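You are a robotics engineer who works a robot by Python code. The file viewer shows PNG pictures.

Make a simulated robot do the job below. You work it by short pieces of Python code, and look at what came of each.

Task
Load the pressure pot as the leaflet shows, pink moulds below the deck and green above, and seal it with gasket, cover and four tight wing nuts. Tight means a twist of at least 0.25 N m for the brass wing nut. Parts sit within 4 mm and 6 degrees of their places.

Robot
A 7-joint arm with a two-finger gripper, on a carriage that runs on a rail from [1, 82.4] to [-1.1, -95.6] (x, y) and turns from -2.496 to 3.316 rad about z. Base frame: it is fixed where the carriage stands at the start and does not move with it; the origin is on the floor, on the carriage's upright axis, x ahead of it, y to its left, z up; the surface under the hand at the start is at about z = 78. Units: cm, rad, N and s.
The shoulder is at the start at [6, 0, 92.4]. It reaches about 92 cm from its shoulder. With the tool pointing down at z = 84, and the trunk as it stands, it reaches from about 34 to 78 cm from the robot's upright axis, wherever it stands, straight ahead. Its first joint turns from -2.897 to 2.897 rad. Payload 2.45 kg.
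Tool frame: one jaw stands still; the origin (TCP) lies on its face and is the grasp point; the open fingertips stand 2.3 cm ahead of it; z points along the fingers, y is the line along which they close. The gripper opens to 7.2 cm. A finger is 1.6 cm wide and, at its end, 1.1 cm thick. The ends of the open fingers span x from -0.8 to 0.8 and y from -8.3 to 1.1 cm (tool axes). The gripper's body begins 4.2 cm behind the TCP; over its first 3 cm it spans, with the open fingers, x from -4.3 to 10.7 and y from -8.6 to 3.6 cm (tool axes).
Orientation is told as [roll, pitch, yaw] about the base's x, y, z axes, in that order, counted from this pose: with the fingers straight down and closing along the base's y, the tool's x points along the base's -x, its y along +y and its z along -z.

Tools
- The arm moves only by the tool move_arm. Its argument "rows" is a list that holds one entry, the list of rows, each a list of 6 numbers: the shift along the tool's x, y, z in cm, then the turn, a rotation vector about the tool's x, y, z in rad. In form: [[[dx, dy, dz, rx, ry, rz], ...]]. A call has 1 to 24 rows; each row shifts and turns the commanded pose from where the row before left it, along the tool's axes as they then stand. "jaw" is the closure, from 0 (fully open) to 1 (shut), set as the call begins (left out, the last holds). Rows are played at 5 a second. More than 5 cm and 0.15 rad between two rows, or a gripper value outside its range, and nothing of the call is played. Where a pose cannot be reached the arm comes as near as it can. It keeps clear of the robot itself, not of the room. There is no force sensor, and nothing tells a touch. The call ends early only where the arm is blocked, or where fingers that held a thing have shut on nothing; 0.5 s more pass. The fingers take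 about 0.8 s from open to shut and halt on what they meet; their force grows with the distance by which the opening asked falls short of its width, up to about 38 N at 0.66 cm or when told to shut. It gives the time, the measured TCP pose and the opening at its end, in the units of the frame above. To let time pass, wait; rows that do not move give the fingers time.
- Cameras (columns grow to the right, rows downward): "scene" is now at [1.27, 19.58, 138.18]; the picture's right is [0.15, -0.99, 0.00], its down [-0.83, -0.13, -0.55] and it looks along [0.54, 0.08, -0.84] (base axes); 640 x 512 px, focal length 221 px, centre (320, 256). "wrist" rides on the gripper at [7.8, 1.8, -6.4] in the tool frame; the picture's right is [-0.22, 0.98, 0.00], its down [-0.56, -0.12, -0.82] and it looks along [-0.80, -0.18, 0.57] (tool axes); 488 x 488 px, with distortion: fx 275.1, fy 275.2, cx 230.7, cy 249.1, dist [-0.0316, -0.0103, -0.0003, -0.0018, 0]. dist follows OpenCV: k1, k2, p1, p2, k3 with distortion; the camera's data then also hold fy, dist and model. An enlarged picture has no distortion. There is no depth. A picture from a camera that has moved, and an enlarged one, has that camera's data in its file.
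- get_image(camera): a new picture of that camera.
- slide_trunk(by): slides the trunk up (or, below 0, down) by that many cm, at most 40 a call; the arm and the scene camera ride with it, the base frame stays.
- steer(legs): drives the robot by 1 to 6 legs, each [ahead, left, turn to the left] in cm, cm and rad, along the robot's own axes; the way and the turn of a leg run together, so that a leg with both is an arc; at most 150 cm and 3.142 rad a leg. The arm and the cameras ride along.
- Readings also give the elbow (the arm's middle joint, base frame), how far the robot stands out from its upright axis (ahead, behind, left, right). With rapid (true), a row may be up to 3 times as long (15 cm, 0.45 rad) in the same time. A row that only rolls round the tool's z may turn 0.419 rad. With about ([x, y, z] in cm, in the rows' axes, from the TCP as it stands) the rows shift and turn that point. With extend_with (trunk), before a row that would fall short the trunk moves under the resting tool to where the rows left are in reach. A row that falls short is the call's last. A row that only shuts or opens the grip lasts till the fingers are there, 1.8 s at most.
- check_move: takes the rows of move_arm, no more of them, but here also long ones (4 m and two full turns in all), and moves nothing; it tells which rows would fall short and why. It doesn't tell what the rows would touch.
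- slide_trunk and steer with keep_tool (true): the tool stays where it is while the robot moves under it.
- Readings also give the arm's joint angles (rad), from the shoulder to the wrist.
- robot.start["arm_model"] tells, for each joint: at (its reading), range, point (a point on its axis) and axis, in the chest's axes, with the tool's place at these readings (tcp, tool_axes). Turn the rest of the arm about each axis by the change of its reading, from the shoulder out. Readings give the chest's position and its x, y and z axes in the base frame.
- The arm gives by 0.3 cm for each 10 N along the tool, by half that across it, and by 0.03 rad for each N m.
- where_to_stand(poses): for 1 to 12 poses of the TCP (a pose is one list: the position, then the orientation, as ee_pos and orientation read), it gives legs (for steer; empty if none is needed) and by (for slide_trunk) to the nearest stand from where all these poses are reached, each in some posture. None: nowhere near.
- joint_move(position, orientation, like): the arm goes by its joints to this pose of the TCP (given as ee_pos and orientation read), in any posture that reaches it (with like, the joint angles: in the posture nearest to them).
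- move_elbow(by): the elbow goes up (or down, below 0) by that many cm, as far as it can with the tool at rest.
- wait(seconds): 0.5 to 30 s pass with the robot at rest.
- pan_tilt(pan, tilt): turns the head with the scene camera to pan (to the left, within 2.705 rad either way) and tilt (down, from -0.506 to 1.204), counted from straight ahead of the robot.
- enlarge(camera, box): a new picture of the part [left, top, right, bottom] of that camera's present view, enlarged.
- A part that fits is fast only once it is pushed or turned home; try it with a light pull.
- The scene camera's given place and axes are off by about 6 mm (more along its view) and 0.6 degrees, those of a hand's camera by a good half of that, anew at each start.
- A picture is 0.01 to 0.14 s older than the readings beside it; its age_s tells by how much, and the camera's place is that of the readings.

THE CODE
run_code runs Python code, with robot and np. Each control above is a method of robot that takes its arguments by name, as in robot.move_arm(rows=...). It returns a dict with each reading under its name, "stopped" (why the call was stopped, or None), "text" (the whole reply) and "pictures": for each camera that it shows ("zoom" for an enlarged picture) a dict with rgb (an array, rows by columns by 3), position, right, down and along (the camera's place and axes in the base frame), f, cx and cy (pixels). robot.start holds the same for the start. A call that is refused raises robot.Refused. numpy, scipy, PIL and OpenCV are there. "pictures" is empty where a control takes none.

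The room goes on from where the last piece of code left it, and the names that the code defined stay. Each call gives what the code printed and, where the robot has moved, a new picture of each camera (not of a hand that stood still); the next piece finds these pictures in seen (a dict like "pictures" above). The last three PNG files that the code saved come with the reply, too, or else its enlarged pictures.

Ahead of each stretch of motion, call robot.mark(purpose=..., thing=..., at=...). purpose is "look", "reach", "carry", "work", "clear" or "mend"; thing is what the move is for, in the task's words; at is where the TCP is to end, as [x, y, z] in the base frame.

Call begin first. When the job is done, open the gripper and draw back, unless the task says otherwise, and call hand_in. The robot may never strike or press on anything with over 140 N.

Request:
begin()

```text
The code runs in /workdir/runs/start0.
clock: 0.0
ee_pos: [35.24, -11.38, 108.54]
orientation: [0.0, 0.001, 0.001]
width: 7.21
joint angles: [0.276, -0.11, -0.084, 1.998, -0.442, 1.487, -0.787]
elbow: [5.45, -0.0, 133.16]
trunk travel left (down, up): [-40.7, 18.3]
robot x, y, heading: [-0.05, 0.36, 0.001]
stands out: [41.7, 22.8, 103.5, 116.7]
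chest position: [0.09, -0.0, 92.34]
chest axes: [[1.0, 0.0, 0.0], [0.0, 1.0, 0.0], [0.0, 0.0, 1.0]]
head pan, tilt: [0.154, 0.988]
at 0 s; pictures: scene, wrist
```

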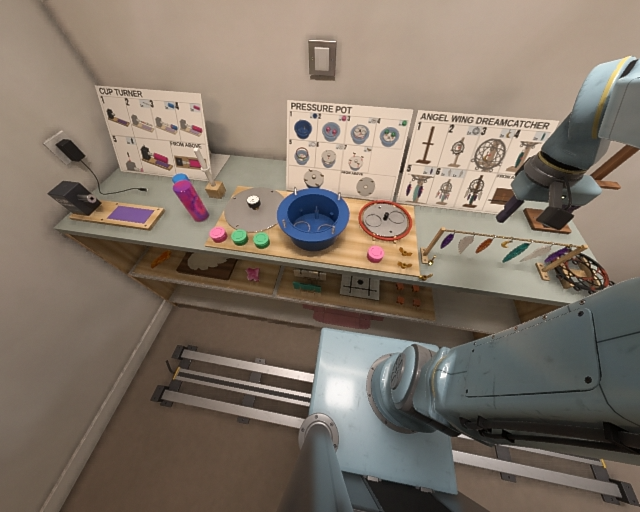

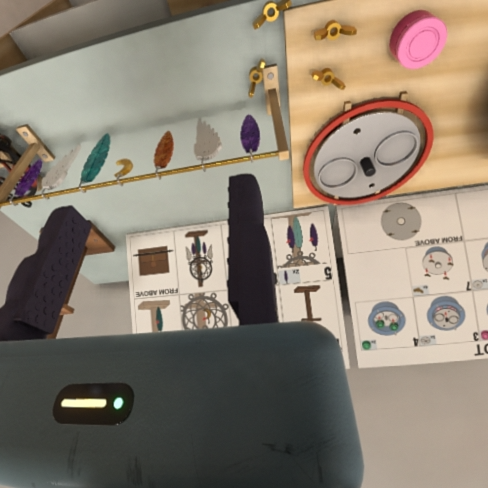

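```python
from PIL import Image
import json
def sv(p,name): Image.fromarray(p['rgb']).save(name)
print({k:(v if k not in('pictures',) else None) for k,v in robot.start.items()})
r=robot.enlarge(camera='scene',box=[280,90,420,205]); sv(r['pictures']['zoom'],'a.png'); print(r['text'])
r=robot.enlarge(camera='scene',box=[200,170,330,270]); sv(r['pictures']['zoom'],'b.png')
r=robot.enlarge(camera='scene',box=[320,180,450,290]); sv(r['pictures']['zoom'],'c.png')
```

```text
{'stopped': None, 'text': 'clock: 0.0\nee_pos: [35.24, -11.38, 108.54]\norientation: [0.0, 0.001, 0.001]\nwidth: 7.21\njoint angles: [0.276, -0.11, -0.084, 1.998, -0.442, 1.487, -0.787]\nelbow: [5.45, -0.0, 133.16]\ntrunk travel left (down, up): [-40.7, 18.3]\nrobot x, y, heading: [-0.05, 0.36, 0.001]\nstands out: [41.7, 22.8, 103.5, 116.7]\nchest position: [0.09, -0.0, 92.34]\nchest axes: [[1.0, 0.0, 0.0], [0.0, 1.0, 0.0], [0.0, 0.0, 1.0]]\nhead pan, tilt: [0.154, 0.988]', 'clock': 0.0, 'ee_pos': [35.24, -11.38, 108.54], 'orientation': [0.0, 0.001, 0.001], 'width': 7.21, 'joint angles': [0.276, -0.11, -0.084, 1.998, -0.442, 1.487, -0.787], 'elbow': [5.45, -0.0, 133.16], 'trunk travel left (down, up)': [-40.7, 18.3], 'robot x, y, heading': [-0.05, 0.36, 0.001], 'stands out': [41.7, 22.8, 103.5, 116.7], 'chest position': [0.09, -0.0, 92.34], 'chest axes': [[1.0, 0.0, 0.0], [0.0, 1.0, 0.0], [0.0, 0.0, 1.0]], 'head pan, tilt': [0.154, 0.988], 'pictures': None, 'arm_model': {'at': [0.27594, -0.11013, -0.0836, 1.99875, -0.44087, 1.4872, -0.78714], 'range': [[-2.86234, 2.86234], [-1.46608, 2.05949], [-2.56563, 2.56563], [0.03491, 2.56563], [-2.86234, 2.86234], [-2.86234, 2.86234], [-3.00197, 3.00197]], 'point': [[6.0, 0.0, -16.84], [6.0, 0.0, 0.0], [4.71, 0.37, 12.1], [5.27, -0.12, 40.76], [15.61, -4.01, 41.15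], [35.23, -11.31, 34.26], [35.23, -11.31, 27.26]], 'axis': [[0.0, 0.0, -1.0], [0.2724, 0.9622, 0.0], [-0.1058, 0.03, 0.9939], [0.3513, 0.9362, 0.0092], [0.8903, -0.331, -0.3128], [0.6133, 0.6112, -0.5002], [-0.0001, 0.0, -1.0]], 'slides': [False, False, False, False, False, False, False], 'tcp': [35.23, -11.31, 16.1], 'tool_axes': [[-1.0, 0.0, 0.0001], [0.0, 1.0, 0.0], [-0.0001, 0.0, -1.0]]}}
4.45 times; it has an f, cx and cy of its own
at 0 s; pictures: a.png, b.png, c.png
```

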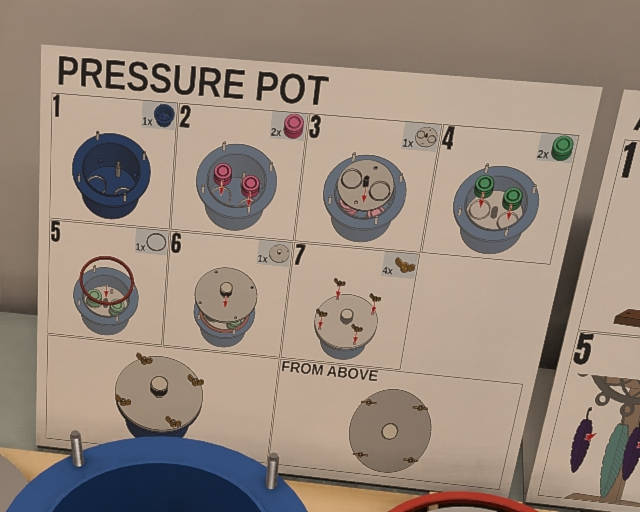

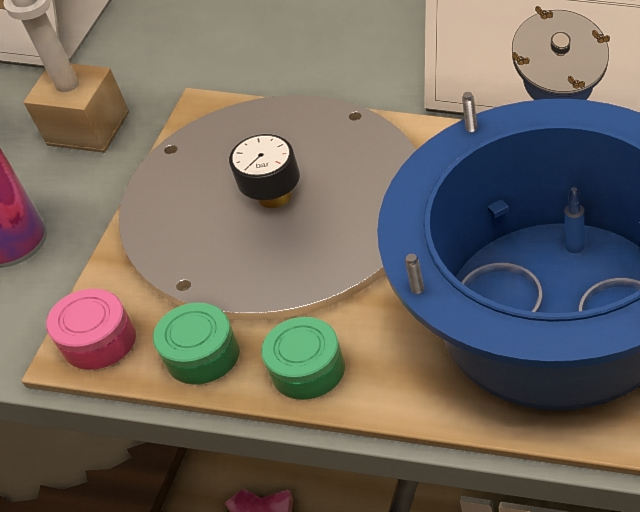

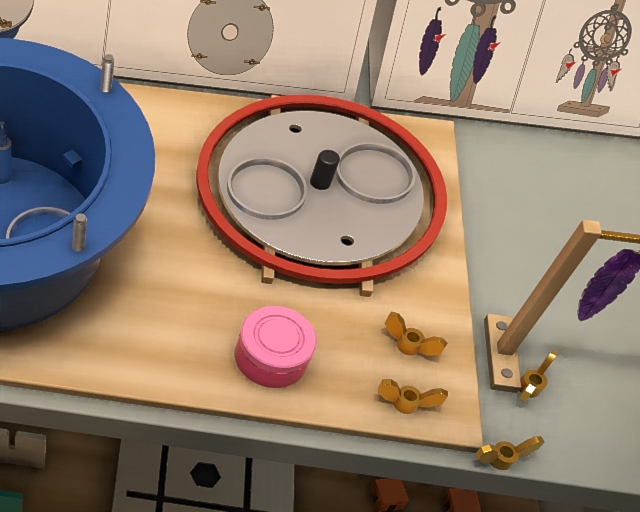

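```python
def zoom(box,name,cam='scene'):
    r=robot.enlarge(camera=cam,box=box); p=r['pictures']['zoom']; sv(p,name); return p
z=zoom([285,108,355,150],'a.png')
z=zoom([345,110,415,152],'b.png')
z=zoom([282,140,352,196],'c.png')
print({k:v for k,v in z.items() if k!='rgb'}, z['rgb'].shape)
```

```text
{'position': array([  1.27,  19.58, 138.18]), 'right': array([ 0.1534, -0.9882,  0.    ]), 'down': array([-0.8254, -0.1281, -0.5498]), 'along': array([ 0.5433,  0.0843, -0.8353]), 'f': 2020.7, 'cx': 347.4, 'cy': 1060.6, 'age_s': 0.046} (512, 640, 3)
at 0 s; pictures: a.png, b.png, c.png
```

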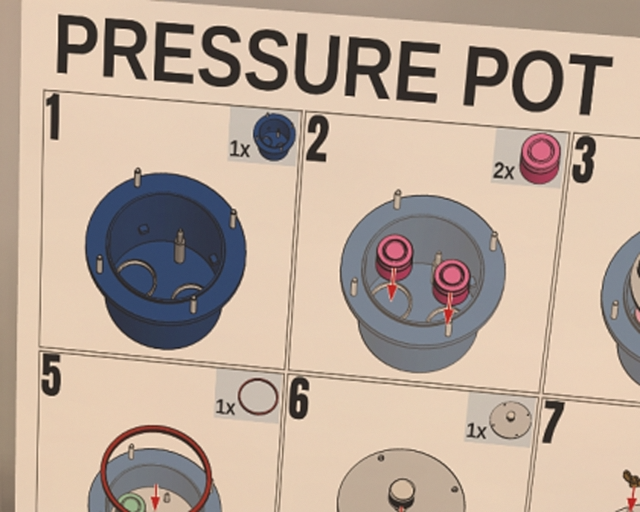

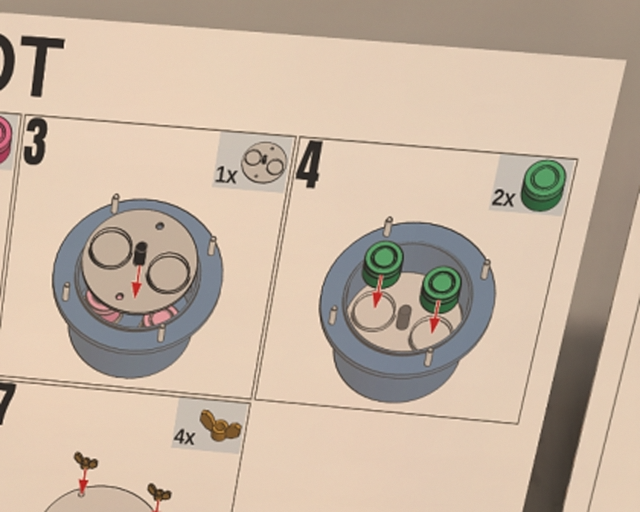

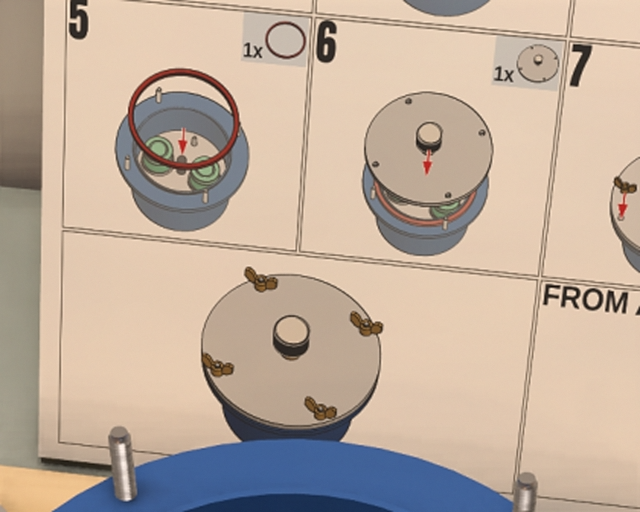

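```python
z=zoom([338,142,408,200],'a.png')
zp=zoom([270,180,356,256],'b.png')
zd=zoom([352,194,420,248],'c.png')
```

```text
at 0 s; pictures: a.png, b.png, c.png
```

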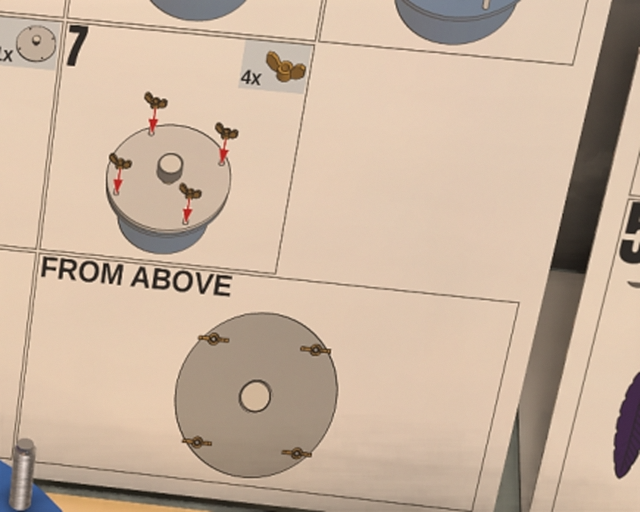

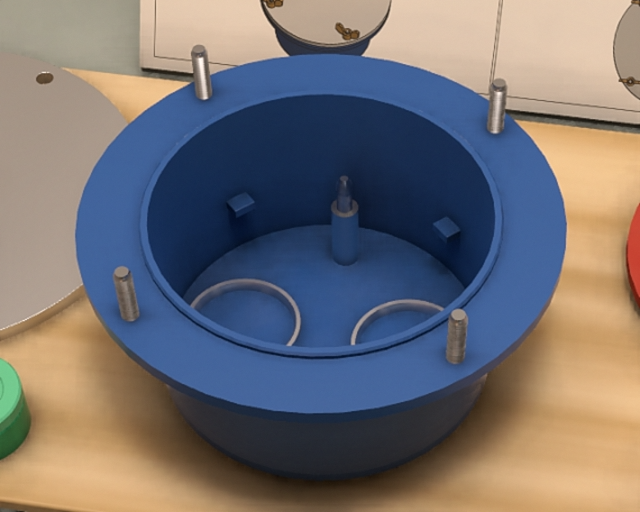

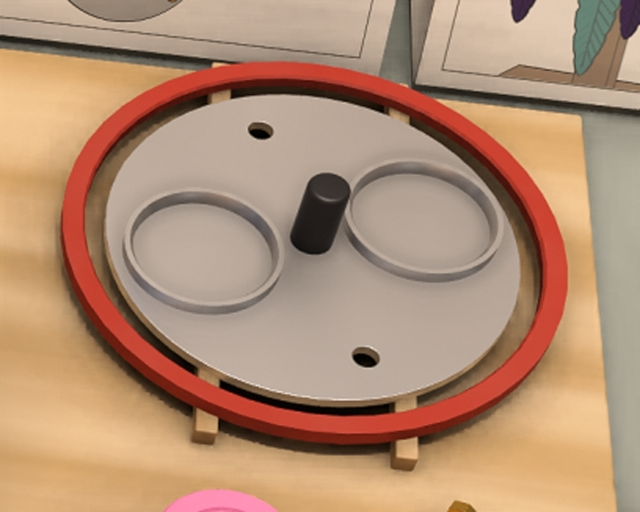

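```python
import pickle, cv2
from scipy.spatial.transform import Rotation as Ro
from scipy.optimize import least_squares
np.set_printoptions(precision=3,suppress=True,linewidth=150)
PICS={}
PICS['s0']=robot.get_image(camera='scene')['pictures']['scene']
PICS['w0']=robot.get_image(camera='wrist')['pictures']['wrist']
PICS['s0_pot']=zp; PICS['s0_deck']=zd
print({k:v for k,v in PICS['w0'].items() if k!='rgb'})
PICS['w0_nuts']=zoom([240,0,360,120],'a.png','wrist')
PICS['w0_deck']=zoom([295,75,440,220],'b.png','wrist')
PICS['w0_pink']=zoom([370,0,470,100],'c.png','wrist')
print({k:v for k,v in PICS['w0_deck'].items() if k!='rgb'})
print({k:v for k,v in zp.items() if k!='rgb'})
```

```text
{'position': array([ 27.31,  -9.52, 114.9 ]), 'right': array([0.22 , 0.976, 0.002]), 'down': array([ 0.559, -0.127,  0.819]), 'along': array([ 0.799, -0.179, -0.574]), 'f': 275.1, 'cx': 230.7, 'cy': 249.1, 'fy': 275.2, 'dist': array([-0.032, -0.01 , -0.   , -0.002,  0.   ]), 'model': 'radial', 'age_s': 0.049}
{'position': array([ 27.31,  -9.52, 114.9 ]), 'right': array([0.22 , 0.976, 0.002]), 'down': array([ 0.559, -0.127,  0.819]), 'along': array([ 0.799, -0.179, -0.574]), 'f': 859.9, 'cx': -201.8, 'cy': 575.2, 'age_s': 0.049}
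{'position': array([  1.27,  19.58, 138.18]), 'right': array([ 0.153, -0.988,  0.   ]), 'down': array([-0.825, -0.128, -0.55 ]), 'along': array([ 0.543,  0.084, -0.835]), 'f': 1489.0, 'cx': 367.2, 'cy': 512.0, 'age_s': 0.046}
at 0 s; pictures: a.png, b.png, c.png
```

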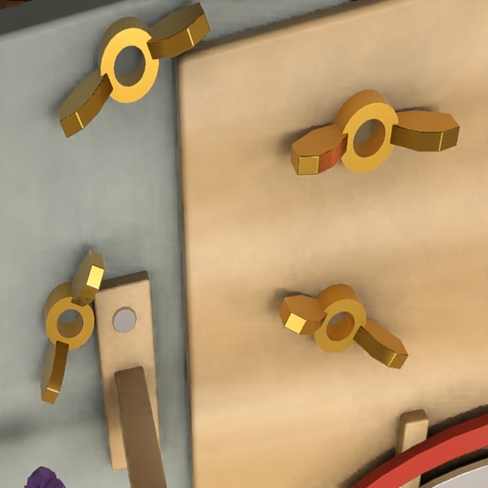

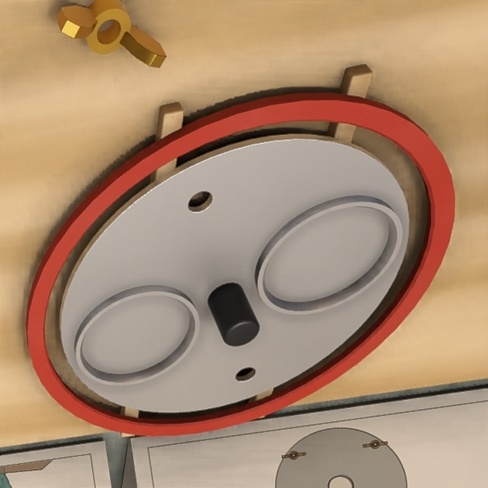

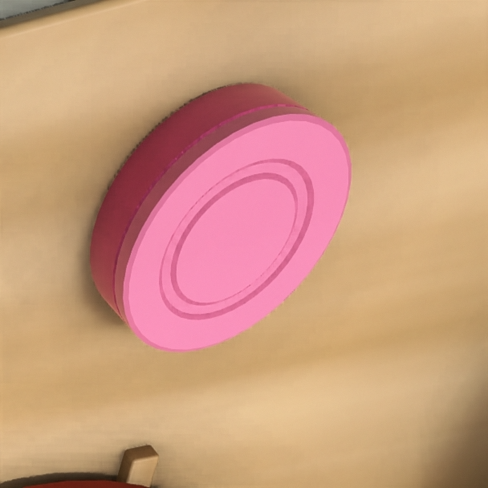

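```python
def ray(p,uv):
    uv=np.atleast_2d(np.array(uv,float))
    if 'dist' in p and p.get('dist') is not None:
        K=np.array([[p['f'],0,p['cx']],[0,p.get('fy',p['f']),p['cy']],[0,0,1]])
        n=cv2.undistortPoints(uv.reshape(-1,1,2),K,np.array(p['dist'],float)).reshape(-1,2)
    else:
        n=np.c_[(uv[:,0]-p['cx'])/p['f'],(uv[:,1]-p['cy'])/p['f']]
    d=n[:,:1]*p['right']+n[:,1:]*p['down']+p['along']
    return d/np.linalg.norm(d,axis=1,keepdims=True)
def onz(p,uv,z):
    d=ray(p,uv); t=(z-p['position'][2])/d[:,2]
    return np.squeeze(p['position']+d*t[:,None])
def proj(p,X):
    X=np.atleast_2d(np.array(X,float))-p['position']
    c=np.c_[X@p['right'],X@p['down'],X@p['along']]
    if 'dist' in p and p.get('dist') is not None:
        K=np.array([[p['f'],0,p['cx']],[0,p.get('fy',p['f']),p['cy']],[0,0,1]])
        return np.squeeze(cv2.projectPoints(c,np.zeros(3),np.zeros(3),K,np.array(p['dist'],float))[0])
    return np.squeeze(np.c_[c[:,0]/c[:,2]*p['f']+p['cx'],c[:,1]/c[:,2]*p['f']+p['cy']])
def tri(*obs):
    A=np.zeros((3,3));b=np.zeros(3);L=[]
    for p,uv in obs:
        d=ray(p,uv)[0];M=np.eye(3)-np.outer(d,d);A+=M;b+=M@p['position'];L.append((M,p['position']))
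    X=np.linalg.solve(A,b)
    return X,[round(float(np.linalg.norm(M@(X-o))),3) for M,o in L]
PICS['s0_right']=zoom([320,180,450,290],'c.png')
PICS['s0_left']=zoom([200,170,330,270],'b.png')
S=PICS['s0_deck'];W=PICS['w0_deck']
print('hole near',tri((S,(366,356)),(W,(200,201))))
print('hole far',tri((S,(260,130)),(W,(245,374))))
print('handle top',tri((S,(328,186)),(W,(240,330))))
S=PICS['s0_right'];W=PICS['w0_nuts']
print('nut a',tri((S,(409,394)),(W,(369,138))))
print('nut b',tri((S,(412,336)),(W,(341,326))))
print('nut c',tri((S,(505,450)),(W,(128,66))))
print('nut d',tri((S,(536,380)),(W,(70,323))))
print('board corner',tri((S,(481,445)),(W,(183,57))))
print('pink top',tri((S,(278,335)),(PICS['w0_pink'],(236,238))))
```

```text
hole near (array([52.45 ,  3.113, 79.832]), [0.232, 0.232])
hole far (array([63.563,  6.993, 79.75 ]), [0.178, 0.178])
handle top (array([58.103,  5.068, 82.345]), [0.289, 0.289])
nut a (array([39.697, -0.737, 79.819]), [0.33, 0.33])
nut b (array([44.554, -1.179, 79.726]), [0.295, 0.295])
nut c (array([36.913, -7.042, 78.932]), [0.371, 0.371])
nut d (array([42.849, -9.601, 78.904]), [0.247, 0.247])
board corner (array([37.081, -5.559, 78.862]), [0.377, 0.377])
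pink top (array([41.892,  8.285, 81.547]), [0.304, 0.304])
at 0 s; pictures: c.png, b.png
```

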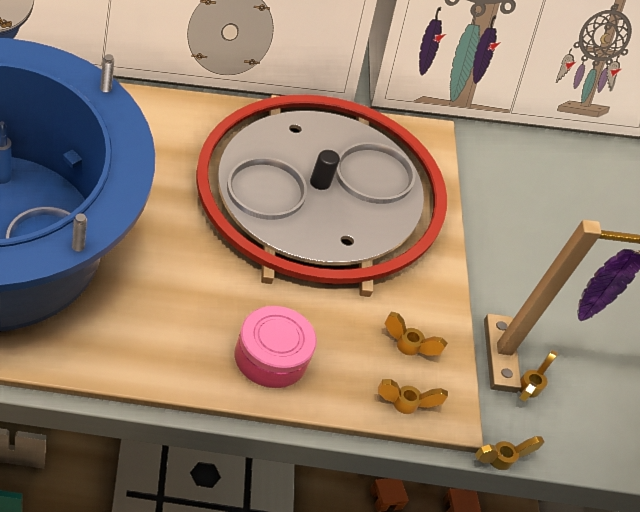

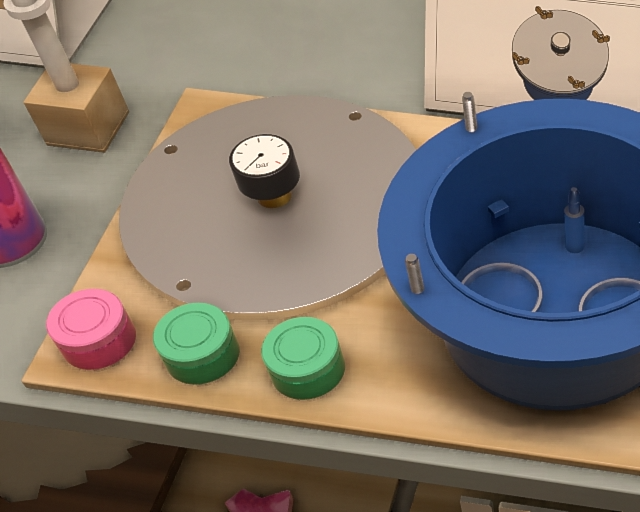

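```python
PICS['s0_cover']=zoom([220,180,290,238],'a.png')
PICS['s0_moulds']=zoom([205,210,275,266],'b.png')
PICS['s0_nuts']=zoom([385,238,445,286],'c.png')
S=PICS['s0_left']
for z in (79.4,):
    H=onz(S,[(170,149),(355,116),(183,285)],z); print(H, np.linalg.norm(H[0]-H[1]),np.linalg.norm(H[0]-H[2]),np.linalg.norm(H[1]-H[2]),(H[1]+H[2])/2)
S=PICS['s0_pot']
for z in (86,87,88,89,90,91):
    H=onz(S,[(205,96),(495,130),(456,358),(130,316)],z); print(z,H.mean(0),[round(np.linalg.norm(H[i]-H[(i+1)%4]),2) for i in range(4)]);
S=PICS['s0_left']
print(onz(S,[(86,316),(194,333),(301,347)],81.5))
```

```text
[[60.718 62.063 79.4  ]
 [66.638 48.82  79.4  ]
 [47.513 56.074 79.4  ]] 14.505514511675472 14.500143781437307 20.453979557754145 [57.075 52.447 79.4  ]
86 [51.613 29.614 86.   ] [np.float64(15.0), np.float64(14.99), np.float64(15.1), np.float64(15.04)]
87 [50.648 29.422 87.   ] [np.float64(14.71), np.float64(14.7), np.float64(14.81), np.float64(14.75)]
88 [49.683 29.23  88.   ] [np.float64(14.43), np.float64(14.41), np.float64(14.52), np.float64(14.47)]
89 [48.718 29.037 89.   ] [np.float64(14.14), np.float64(14.12), np.float64(14.23), np.float64(14.18)]
90 [47.754 28.845 90.   ] [np.float64(13.85), np.float64(13.84), np.float64(13.94), np.float64(13.89)]
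91 [46.789 28.653 91.   ] [np.float64(13.56), np.float64(13.55), np.float64(13.65), np.float64(13.6)]
[[42.245 60.227 81.5  ]
 [41.964 52.552 81.5  ]
 [41.92  45.183 81.5  ]]
at 0 s; pictures: a.png, b.png, c.png
```

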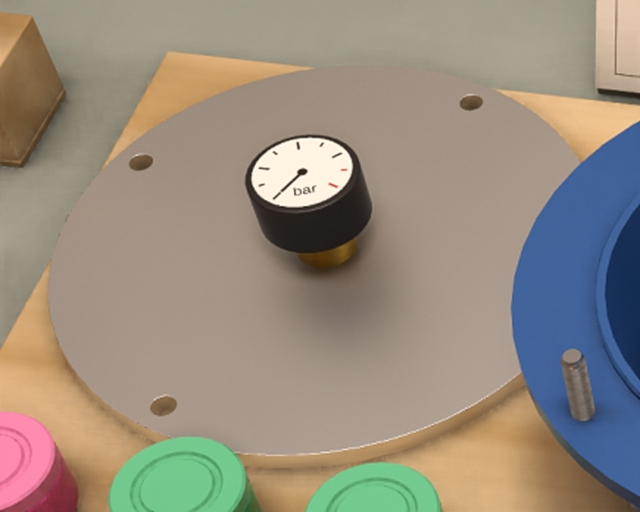

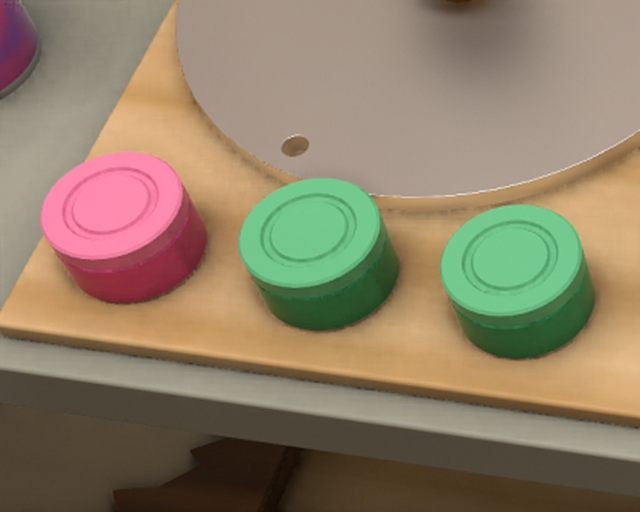

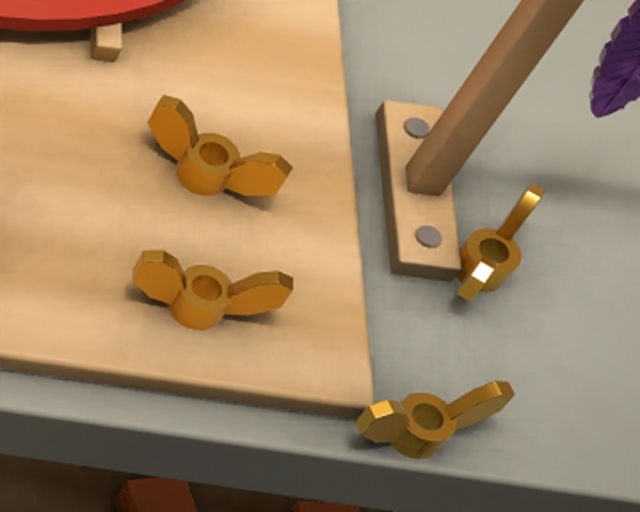

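```python
from scipy.ndimage import map_coordinates, gaussian_filter
def circ(c,r,n=120,a0=0,a1=2*np.pi):
    a=np.linspace(a0,a1,n,endpoint=False); return np.c_[c[0]+r*np.cos(a),c[1]+r*np.sin(a),np.full(n,c[2])]
def fitc(P):
    P=np.asarray(P);A=np.c_[2*P[:,0],2*P[:,1],np.ones(len(P))];s=np.linalg.lstsq(A,(P[:,:2]**2).sum(1),rcond=None)[0]
    r=np.sqrt(s[2]+s[0]**2+s[1]**2);e=np.hypot(P[:,0]-s[0],P[:,1]-s[1])-r
    return np.array([s[0],s[1],P[0,2]]),round(float(r),3),round(float(e.std()),3)
def cz(p,pts,z): return fitc(onz(p,pts,z))
def overlay(p,curves,name,scale=2,pts=None):
    im=cv2.resize(p['rgb'],None,fx=scale,fy=scale,interpolation=cv2.INTER_CUBIC).copy()
    cols=[(255,255,0),(0,255,255),(255,0,255),(0,255,0),(255,0,0),(255,255,255)]
    for i,C in enumerate(curves):
        for u in np.atleast_2d(proj(p,C)):
            if abs(u).max()<5000: cv2.circle(im,(int(round((u[0]+.5)*scale-.5)),int(round((u[1]+.5)*scale-.5))),1,cols[i%6],-1)
    Image.fromarray(im).save(name)
S=PICS['s0_pot']
print('flange',cz(S,[(76,235),(330,55),(566,235),(320,413),(130,120),(500,351)],87.8))
for z in (88.0,88.3):
  print('lip out',cz(S,[(141,225),(325,90),(501,222),(320,356)],z))
  print('lip in',cz(S,[(148,225),(325,95),(494,222),(320,348)],z))
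for z in (79.3,79.8,80.3):
  print('ringL',cz(S,[(193,303),(245,282),(298,318),(290,342),(280,292)],z))
  print('ringR',cz(S,[(353,340),(365,316),(407,301),(440,307)],z))
  print('post base',onz(S,[(345,256)],z))
S=PICS['s0_deck']
print('deck',cz(S,[(106,220),(290,95),(520,285),(330,400)],79.8))
print('gasket out',cz(S,[(62,215),(280,61),(567,270),(340,429)],80.0))
print('gasket in',cz(S,[(85,215),(285,77),(544,270),(340,408)],80.0))
print('deck ringL',cz(S,[(123,245),(195,188),(284,255),(215,311)],80.2))
print('deck ringR',cz(S,[(345,208),(415,159),(503,225),(435,277)],80.2))
print('handle',cz(S,[(307,185),(328,173),(350,188),(330,202)],82.35))
S=PICS['s0_moulds']
print('g1',cz(S,[(441,265),(520,206),(583,255),(505,315)],81.5))
print('g2',cz(S,[(240,240),(322,179),(381,226),(300,286)],81.5))
print('p2',cz(S,[(42,210),(130,153),(183,192),(100,259)],81.5))
S=PICS['s0_cover']
print('cover',cz(S,[(49,285),(370,66),(280,453),(520,373),(570,150)],79.4))
for z in (83,84,85): print('gauge',cz(S,[(246,182),(310,134),(361,165),(295,212)],z))
```

```text
flange (array([49.953, 29.353, 87.8  ]), 11.383, 0.064)
lip out (array([49.964, 29.298, 88.   ]), 8.414, 0.069)
lip in (array([50.002, 29.305, 88.   ]), 8.051, 0.026)
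lip out (array([49.673, 29.24 , 88.3  ]), 8.364, 0.068)
lip in (array([49.711, 29.247, 88.3  ]), 8.003, 0.025)
ringL (array([50.088, 33.751, 79.3  ]), 2.897, 0.041)
ringR (array([50.056, 24.928, 79.3  ]), 2.951, 0.026)
post base [55.552 29.202 79.3  ]
ringL (array([49.673, 33.63 , 79.8  ]), 2.872, 0.041)
ringR (array([49.641, 24.883, 79.8  ]), 2.926, 0.026)
post base [55.091 29.12  79.8  ]
ringL (array([49.259, 33.51 , 80.3  ]), 2.848, 0.04)
ringR (array([49.227, 24.838, 80.3  ]), 2.901, 0.025)
post base [54.63  29.039 80.3  ]
deck (array([58.233,  5.022, 79.8  ]), 7.721, 0.008)
gasket out (array([58.359,  5.058, 80.   ]), 9.343, 0.031)
gasket in (array([58.374,  5.043, 80.   ]), 8.453, 0.07)
deck ringL (array([56.777,  9.123, 80.2  ]), 3.031, 0.047)
deck ringR (array([59.659,  0.925, 80.2  ]), 2.98, 0.046)
handle (array([58.444,  5.024, 82.35 ]), 0.759, 0.024)
g1 (array([41.959, 45.234, 81.5  ]), 2.467, 0.026)
g2 (array([42.075, 52.731, 81.5  ]), 2.461, 0.018)
p2 (array([42.141, 60.247, 81.5  ]), 2.477, 0.009)
cover (array([57.042, 52.406, 79.4  ]), 11.359, 0.04)
gauge (array([57.482, 52.615, 83.   ]), 2.299, 0.013)
gauge (array([56.463, 52.016, 84.   ]), 2.257, 0.013)
gauge (array([55.445, 51.417, 85.   ]), 2.216, 0.013)
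at 0 s; pictures: none, as the robot has not moved
```

```python
PICS['s0_grip']=zoom([485,130,615,234],'a.png')
PICS['w0_f1']=zoom([170,160,350,340],'b.png','wrist')
PICS['w0_f2']=zoom([0,190,160,350],'c.png','wrist')
```

```text
at 0 s; pictures: a.png, b.png, c.png
```

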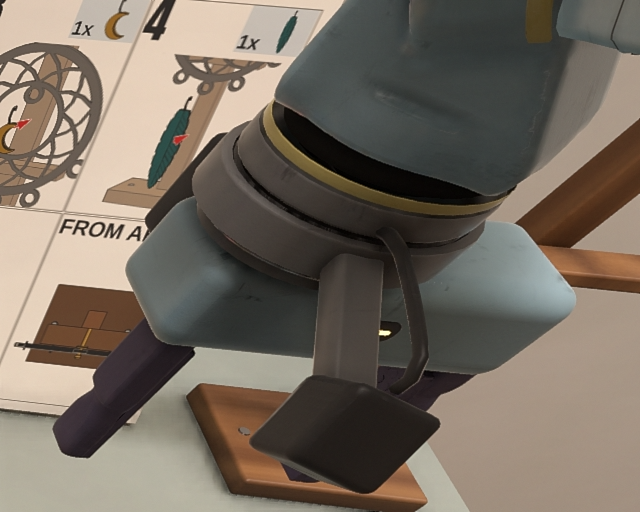

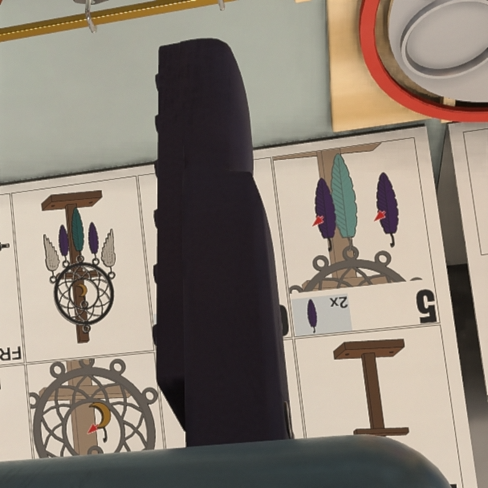

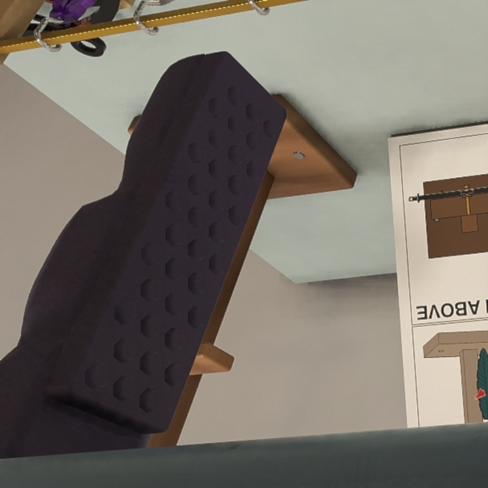

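```python
R0=np.array([[-1,0,0],[0,1,0],[0,0,-1.]])
def Rof(o): return Ro.from_euler('xyz',o).as_matrix()@R0
def oof(R): return Ro.from_matrix(R@R0.T).as_euler('xyz')
def box_edges(x,y,z,n=25):
    P=[]
    for a in x:
        for b in y: P.append(np.linspace([a,b,z[0]],[a,b,z[1]],n))
    for a in x:
        for c in z: P.append(np.linspace([a,y[0],c],[a,y[1],c],n))
    for b in y:
        for c in z: P.append(np.linspace([x[0],b,c],[x[1],b,c],n))
    return np.vstack(P)
T=np.array(robot.start['ee_pos']);Rt=Rof(robot.start['orientation'])
tw=lambda P:np.array(P)@Rt.T+T
cur=[tw(box_edges((-.8,.8),(0,1.1),(-4.2,2.3))),tw(box_edges((-.8,.8),(-8.3,-7.2),(-4.2,2.3))),tw(box_edges((-2,2),(-8.6,3.6),(-7.2,-4.2),50)),tw([[7.8,1.8,-6.4]]),tw(circ([0,0,-9],4.3))]
overlay(PICS['s0_grip'],cur,'a.png',2)
overlay(PICS['w0'],cur[:3],'b.png',2)
```

```text
at 0 s; pictures: a.png, b.png
```

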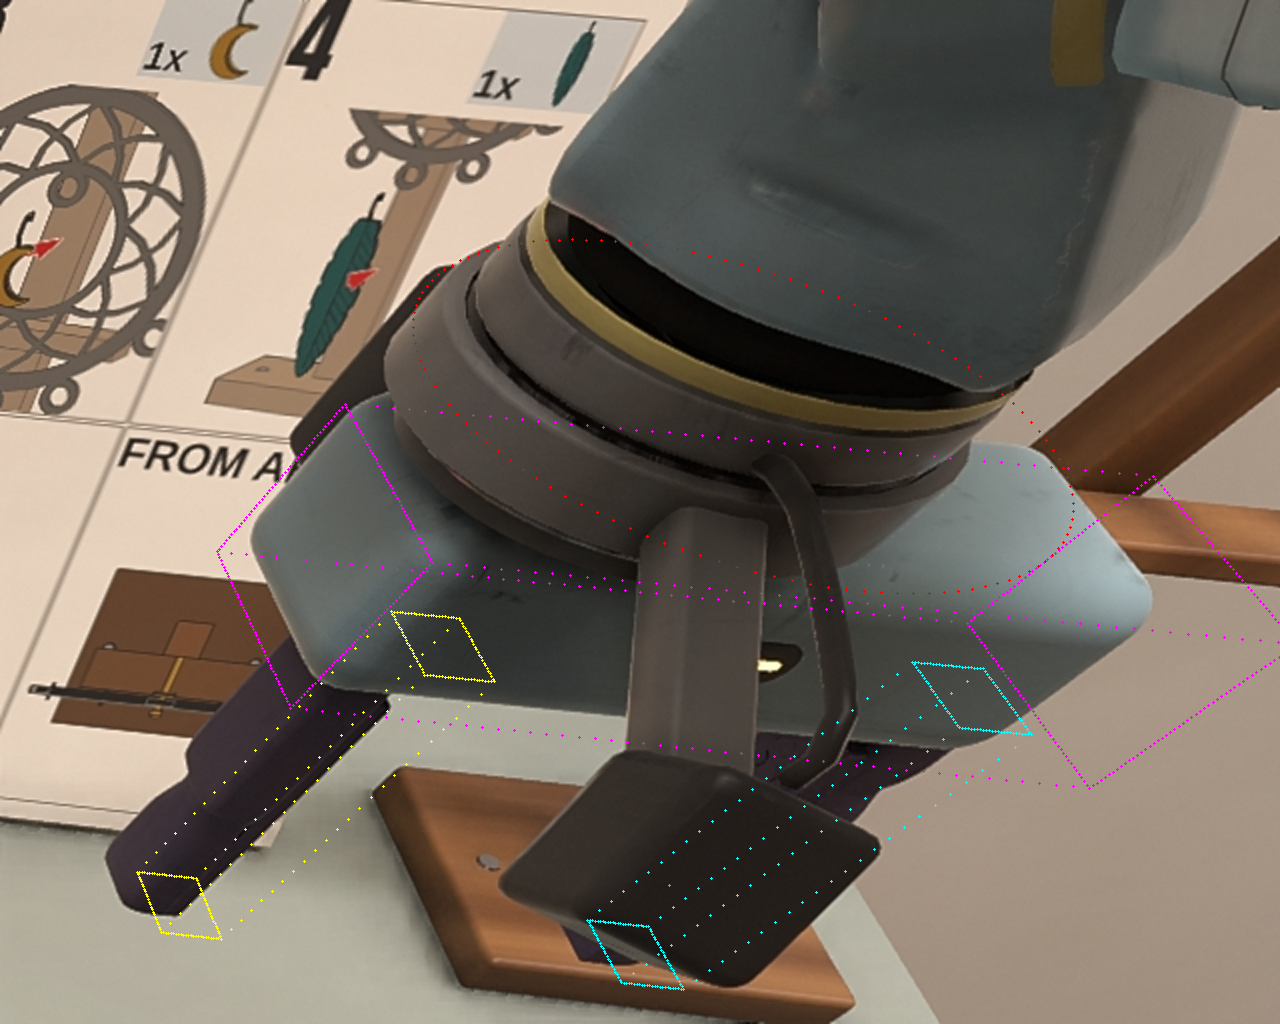

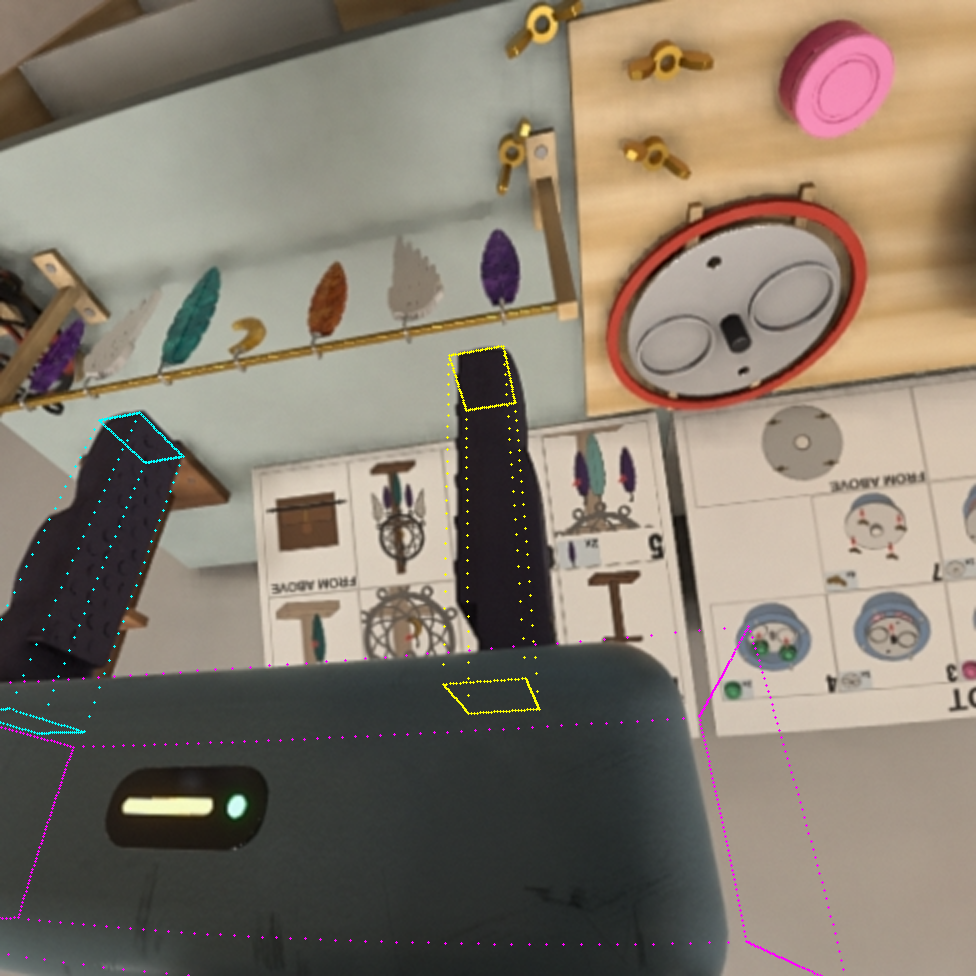

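```python
import time
def mosaic(cam,box,k):
    W,H=(640,512) if cam=='scene' else (488,488)
    f0,cx0,cy0=(221.,320.,256.) if cam=='scene' else (275.1,230.7,249.1)
    l,t,r,b=box; tw_,th_=W/k,H/k
    nx=max(1,int(np.ceil((r-l-tw_)/(tw_*0.92)))+1); ny=max(1,int(np.ceil((b-t-th_)/(th_*0.92)))+1)
    ow,oh=int((r-l)*k),int((b-t)*k)
    f=f0*k;cx=(cx0-l)*k-.5;cy=(cy0-t)*k-.5
    acc=np.zeros((oh,ow,3),np.float32);ws=np.zeros((oh,ow),np.float32)
    for x0 in np.linspace(l,max(l,r-tw_),nx):
        for y0 in np.linspace(t,max(t,b-th_),ny):
            x0=min(x0,W-tw_);y0=min(y0,H-th_)
            p=robot.enlarge(camera=cam,box=[int(round(x0)),int(round(y0)),int(round(x0+tw_)),int(round(y0+th_))])['pictures']['zoom']
            s=f/p['f'];M=np.array([[s,0,cx-s*(p['cx']-.5)],[0,s,cy-s*(p['cy']-.5)]])
            h,w=p['rgb'].shape[:2]
            wt=np.minimum(np.minimum(np.arange(h),np.arange(h)[::-1])[:,None],np.minimum(np.arange(w),np.arange(w)[::-1])[None,:]).astype(np.float32)
            wt=np.clip(wt-1,0,15)
            wi=cv2.warpAffine(wt,M,(ow,oh));acc+=cv2.warpAffine(p['rgb'].astype(np.float32),M,(ow,oh),flags=cv2.INTER_CUBIC,borderMode=cv2.BORDER_REPLICATE)*wi[...,None];ws+=wi
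    rgb=np.clip(acc/np.maximum(ws,1e-6)[...,None],0,255).astype(np.uint8)
    return dict(rgb=rgb,f=f,cx=cx,cy=cy,cam=cam,**{q:np.array(p[q],float) for q in('position','right','down','along')})
LAST=robot.start
V={}
def snap(name,scene=True,wrist=True,sbox=(195,170,450,290),wbox=(0,0,488,370)):
    st={k:LAST[k] for k in('ee_pos','orientation','width','joint angles','chest position','robot x, y, heading')}
    if scene: V['s'+name]=mosaic('scene',sbox,6);V['s'+name]['st']=st
    if wrist: V['w'+name]=mosaic('wrist',wbox,3);V['w'+name]['st']=st
t0=time.time();snap('0');print(time.time()-t0)
sv(V['s0'],'a.png');sv(V['w0'],'b.png')
print(robot.where_to_stand(poses=[[57,54.6,84,0,0,0.4],[57,54.6,98,0,0,0.4],[42,62,83,0,0,0],[37,-7,81,0,0,0]])['text'])
```

```text
12.81395411491394
legs: [[0.34, 28.85, 0.0]]
by: 10.0
at 0 s; pictures: scene, wrist, a.png, b.png
```

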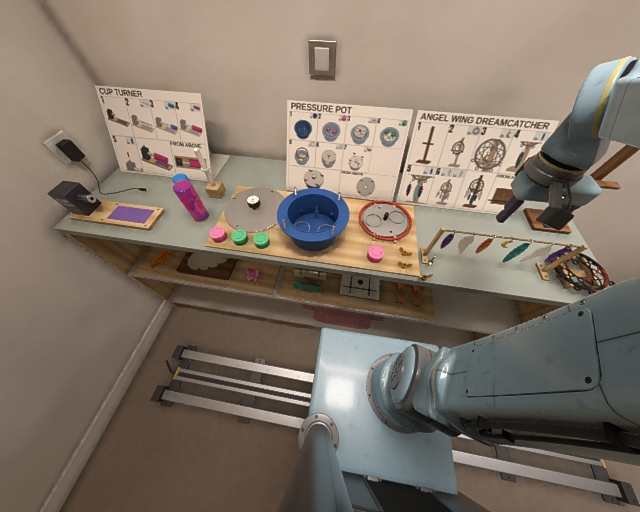

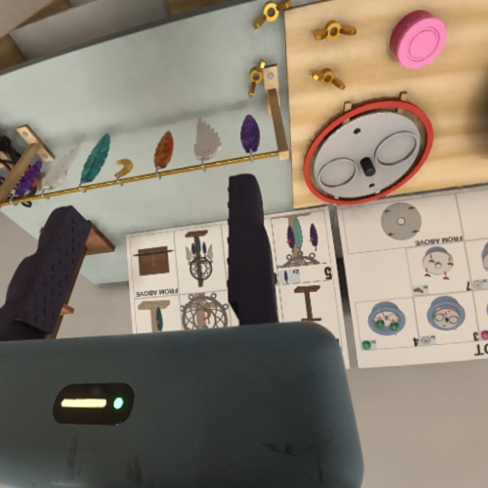

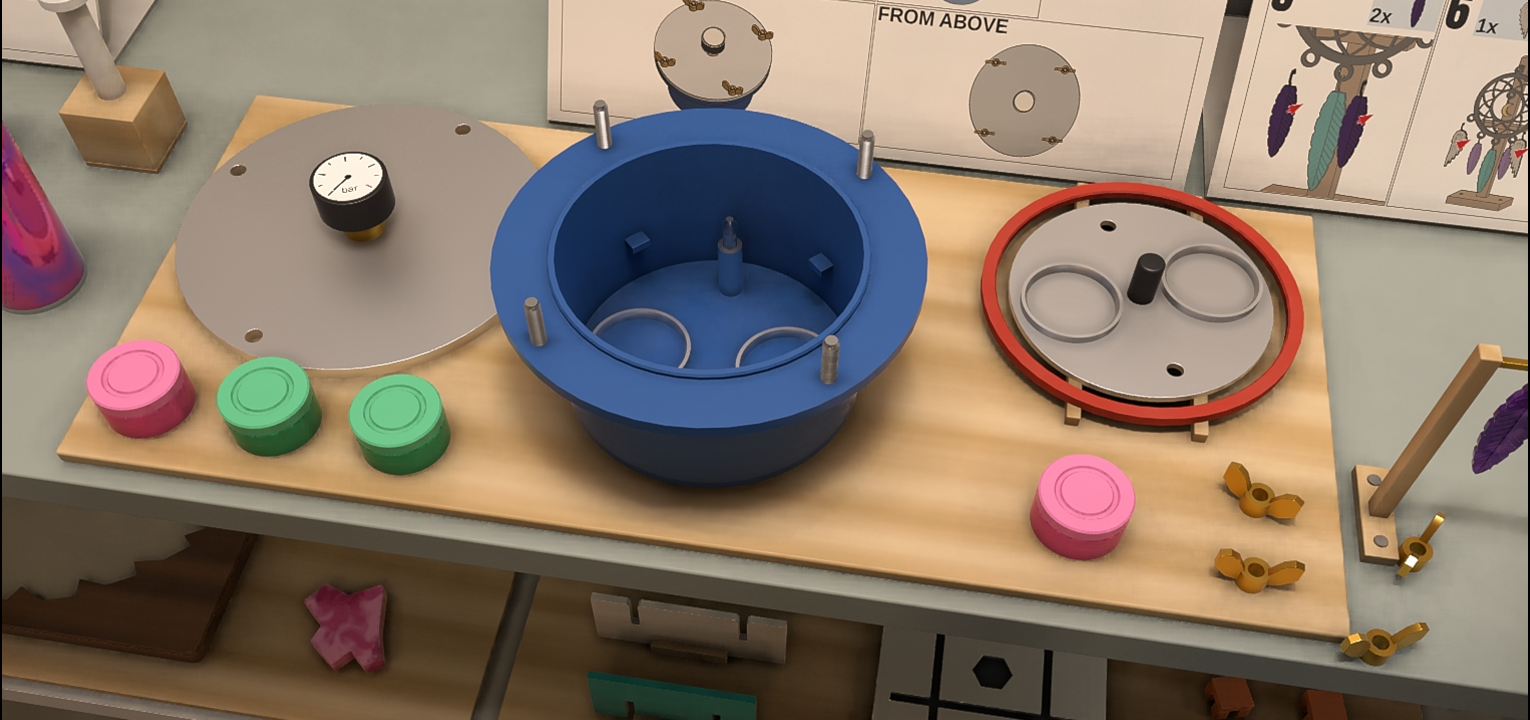

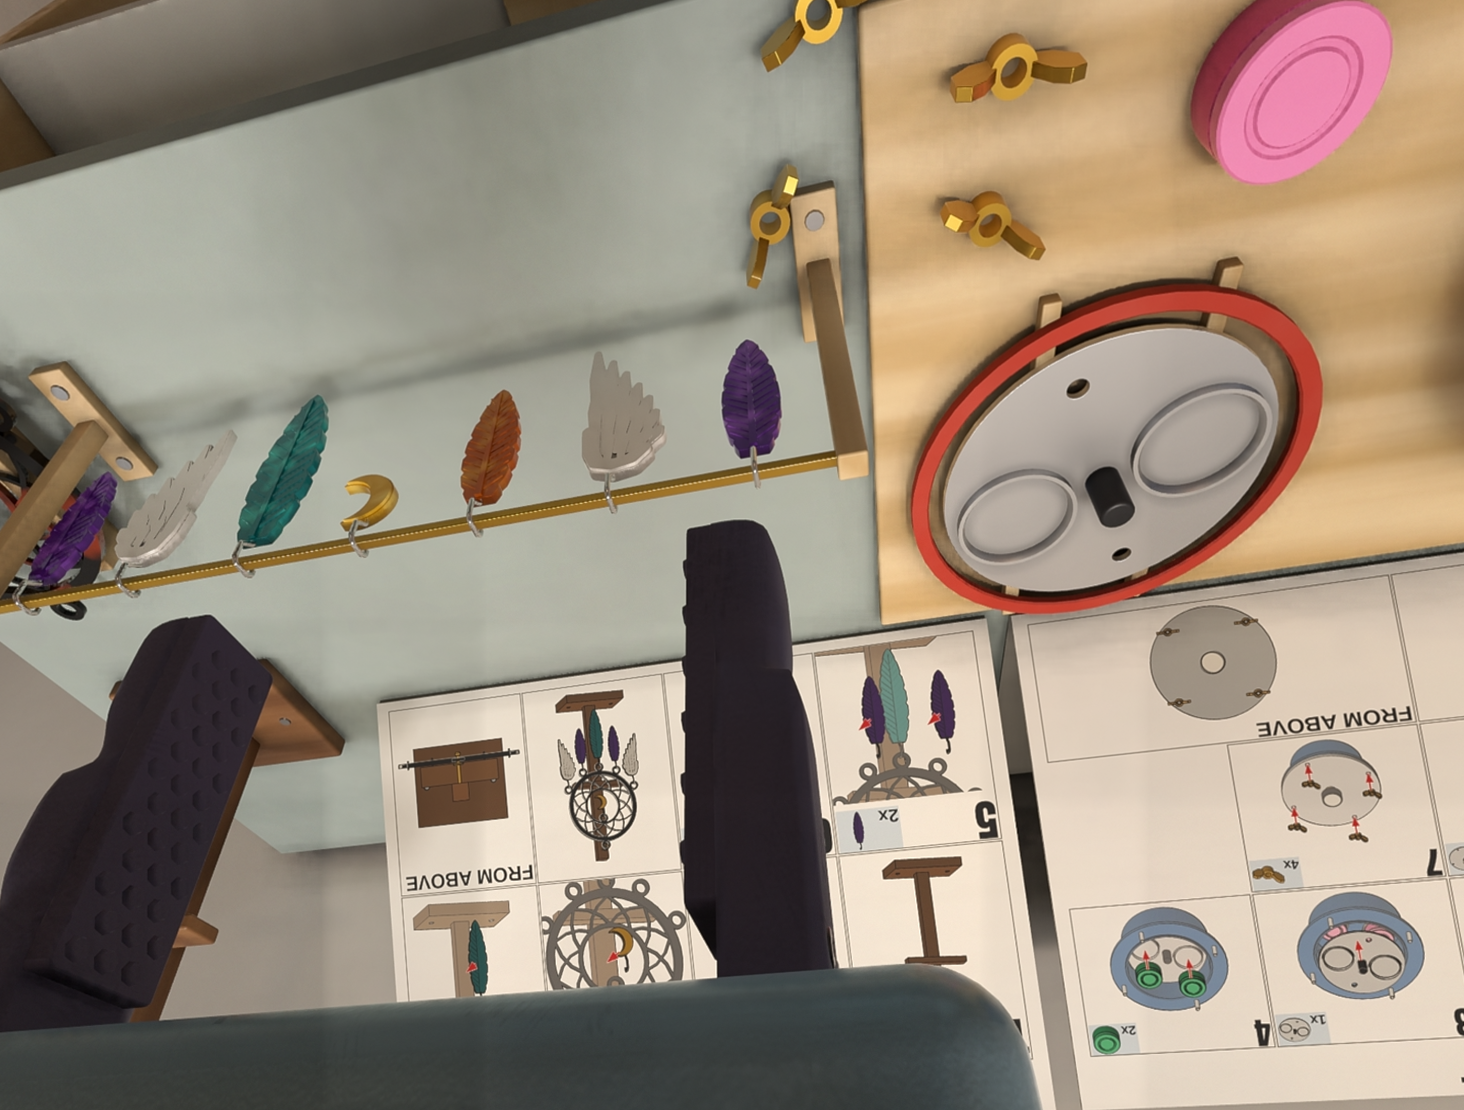

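```python
AM=robot.start['arm_model'];Q0=np.array(AM['at']);QR=np.array(AM['range']);AP=np.array(AM['point']);AA=np.array(AM['axis']);AA/=np.linalg.norm(AA,axis=1,keepdims=True)
def rod(a,t):
    K=np.array([[0,-a[2],a[1]],[a[2],0,-a[0]],[-a[1],a[0],0]]);return np.eye(3)+np.sin(t)*K+(1-np.cos(t))*K@K
def fk(q):
    R=np.eye(3);t=np.zeros(3);P=[];A=[]
    for i in range(7):
        P.append(R@AP[i]+t);A.append(R@AA[i])
        Ri=rod(AA[i],q[i]-Q0[i]);t=t+R@(AP[i]-Ri@AP[i]);R=R@Ri
    return R@np.array(AM['tcp'])+t,R@np.array(AM['tool_axes']).T,np.array(P),np.array(A)
def ik(p,R,q,chest,it=60):
    q=np.array(q,float)
    for _ in range(it):
        x,Rc,P,A=fk(q);e=np.r_[(p-chest-x)/30,Ro.from_matrix(R@Rc.T).as_rotvec()]
        if np.linalg.norm(e)<1e-4:break
        J=np.vstack([np.cross(A,x-P).T/30,A.T])
        dq=J.T@np.linalg.solve(J@J.T+1e-4*np.eye(6),e);dq*=min(1,.3/np.abs(dq).max())
        q=np.clip(q+dq,QR[:,0],QR[:,1])
    return q,np.linalg.norm(e)
def RY(yaw,tilt=0):
    # tilt>0 : about the closing axis, camera side rises
    return Ro.from_euler('z',yaw).as_matrix()@R0@Ro.from_euler('y',tilt).as_matrix()
print(RY(0,.4))
D=np.pi/180
seq=[((35.2,8,108),0,0),((44.4,8.3,82),90,25),((44.4,8.3,96),90,25),((47.4,25,96),90,25),((47.4,25,83),90,25),((47.4,25,96),90,25),((44,45,96),0,25),((44.5,60,96),-90,25),((44.5,60,82),-90,25),((52.4,33,96),-90,25),((52.4,33,83),-90,25),((58,6,96),20,0),((58,6,83),20,0),((50,30,96),0,0),((57,54.6,98),24,0),((57,54.6,84),24,0),((40,0,96),0,0),((37,-7,81),90,0),((57,36,96),150,0),((57,36,92),0,0),((57,36,92),-150,0)]
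for cy in (15,20,25):
  for cz_ in (92.4,):
    q=Q0.copy();ch=np.array([0,cy,cz_]);prev=((35.2,-11.3+cy,108.5),0,0);print(cy,cz_)
    for s in seq:
        for u in np.linspace(0,1,12)[1:]:
            q,e=ik(np.array(prev[0])*(1-u)+u*np.array(s[0]),RY((prev[1]*(1-u)+u*s[1])*D,(prev[2]*(1-u)+u*s[2])*D),q,ch)
        prev=s
        if cy==20 or e>1e-3: print(s,q,round(e,4))
S=V['s0'];W=V['w0']
print('rack post top',tri((S,(1489,352)),(W,(852,466))))
print('screw',tri((S,(1380,541)),(W,(814,220))))
print('foot corners',tri((S,(1364,557)),(W,(834,186))),tri((S,(1398,560)),(W,(790,193))))
```

```text
[[-0.921  0.    -0.389]
 [ 0.     1.     0.   ]
 [ 0.389  0.    -0.921]]
15 92.4
20 92.4
((35.2, 8, 108), 0, 0) [ 0.284 -0.102 -0.096  2.006 -0.434  1.467 -0.8  ] 0.0
((44.4, 8.3, 82), 90, 25) [ 0.026  0.482 -0.096  2.25  -1.016  0.608 -1.059] 0.0
((44.4, 8.3, 96), 90, 25) [ 0.1    0.205 -0.005  2.101 -0.852  1.022 -1.564] 0.0
((47.4, 25, 96), 90, 25) [-0.184  0.306  0.139  1.953 -0.876  1.287 -1.32 ] 0.0
((47.4, 25, 83), 90, 25) [-0.215  0.529  0.104  2.089 -0.927  0.927 -0.955] 0.0
((47.4, 25, 96), 90, 25) [-0.183  0.306  0.14   1.953 -0.876  1.287 -1.32 ] 0.0
((44, 45, 96), 0, 25) [-0.469  0.492  0.046  1.637 -0.319  1.679 -0.064] 0.0
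((44.5, 60, 96), -90, 25) [-0.918  0.467 -0.305  1.706  0.421  0.958  1.55 ] 0.0
((44.5, 60, 82), -90, 25) [-0.805  0.663 -0.148  1.844  0.767  0.621  1.324] 0.0
((52.4, 33, 96), -90, 25) [-0.336  0.387 -0.289  1.836  0.332  1.184  0.935] 0.0
((52.4, 33, 83), -90, 25) [-0.272  0.59  -0.21   1.97   0.639  0.877  0.741] 0.0
((58, 6, 96), 20, 0) [ 0.263  0.516 -0.     1.537 -0.357  1.281 -0.969] 0.0
((58, 6, 83), 20, 0) [ 0.267  0.678  0.006  1.689 -0.243  0.904 -0.846] 0.0
((50, 30, 96), 0, 0) [-0.261  0.321 -0.047  1.864 -0.286  1.121 -0.098] 0.0
((57, 54.6, 98), 24, 0) [-0.552  0.71   0.086  1.121 -0.519  1.565 -0.248] 0.0
((57, 54.6, 84), 24, 0) [-0.541  0.832  0.099  1.329 -0.403  1.155 -0.078] 0.0
((40, 0, 96), 0, 0) [ 0.397  0.201 -0.155  2.048 -0.242  1.048 -0.854] 0.0001
((37, -7, 81), 90, 0) [ 0.831  0.504  0.143  2.164 -0.292  0.559 -2.286] 0.0
((57, 36, 96), 150, 0) [ 0.027  0.55   0.5    1.554 -0.65   1.309 -2.446] 0.0
((57, 36, 92), 0, 0) [-0.37   0.55  -0.097  1.614 -0.252  1.15  -0.06 ] 0.0
((57, 36, 92), -150, 0) [-0.815  0.675 -0.801  1.614  0.178  1.276  2.13 ] 0.0
25 92.4
rack post top (array([45.667, -7.972, 91.247]), [0.21, 0.21])
screw (array([43.317, -7.847, 78.549]), [0.258, 0.258])
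foot corners (array([42.299, -6.967, 78.406]), [0.224, 0.224]) (array([42.14 , -8.642, 78.643]), [0.304, 0.304])
at 0 s; pictures: none, as the robot has not moved
```

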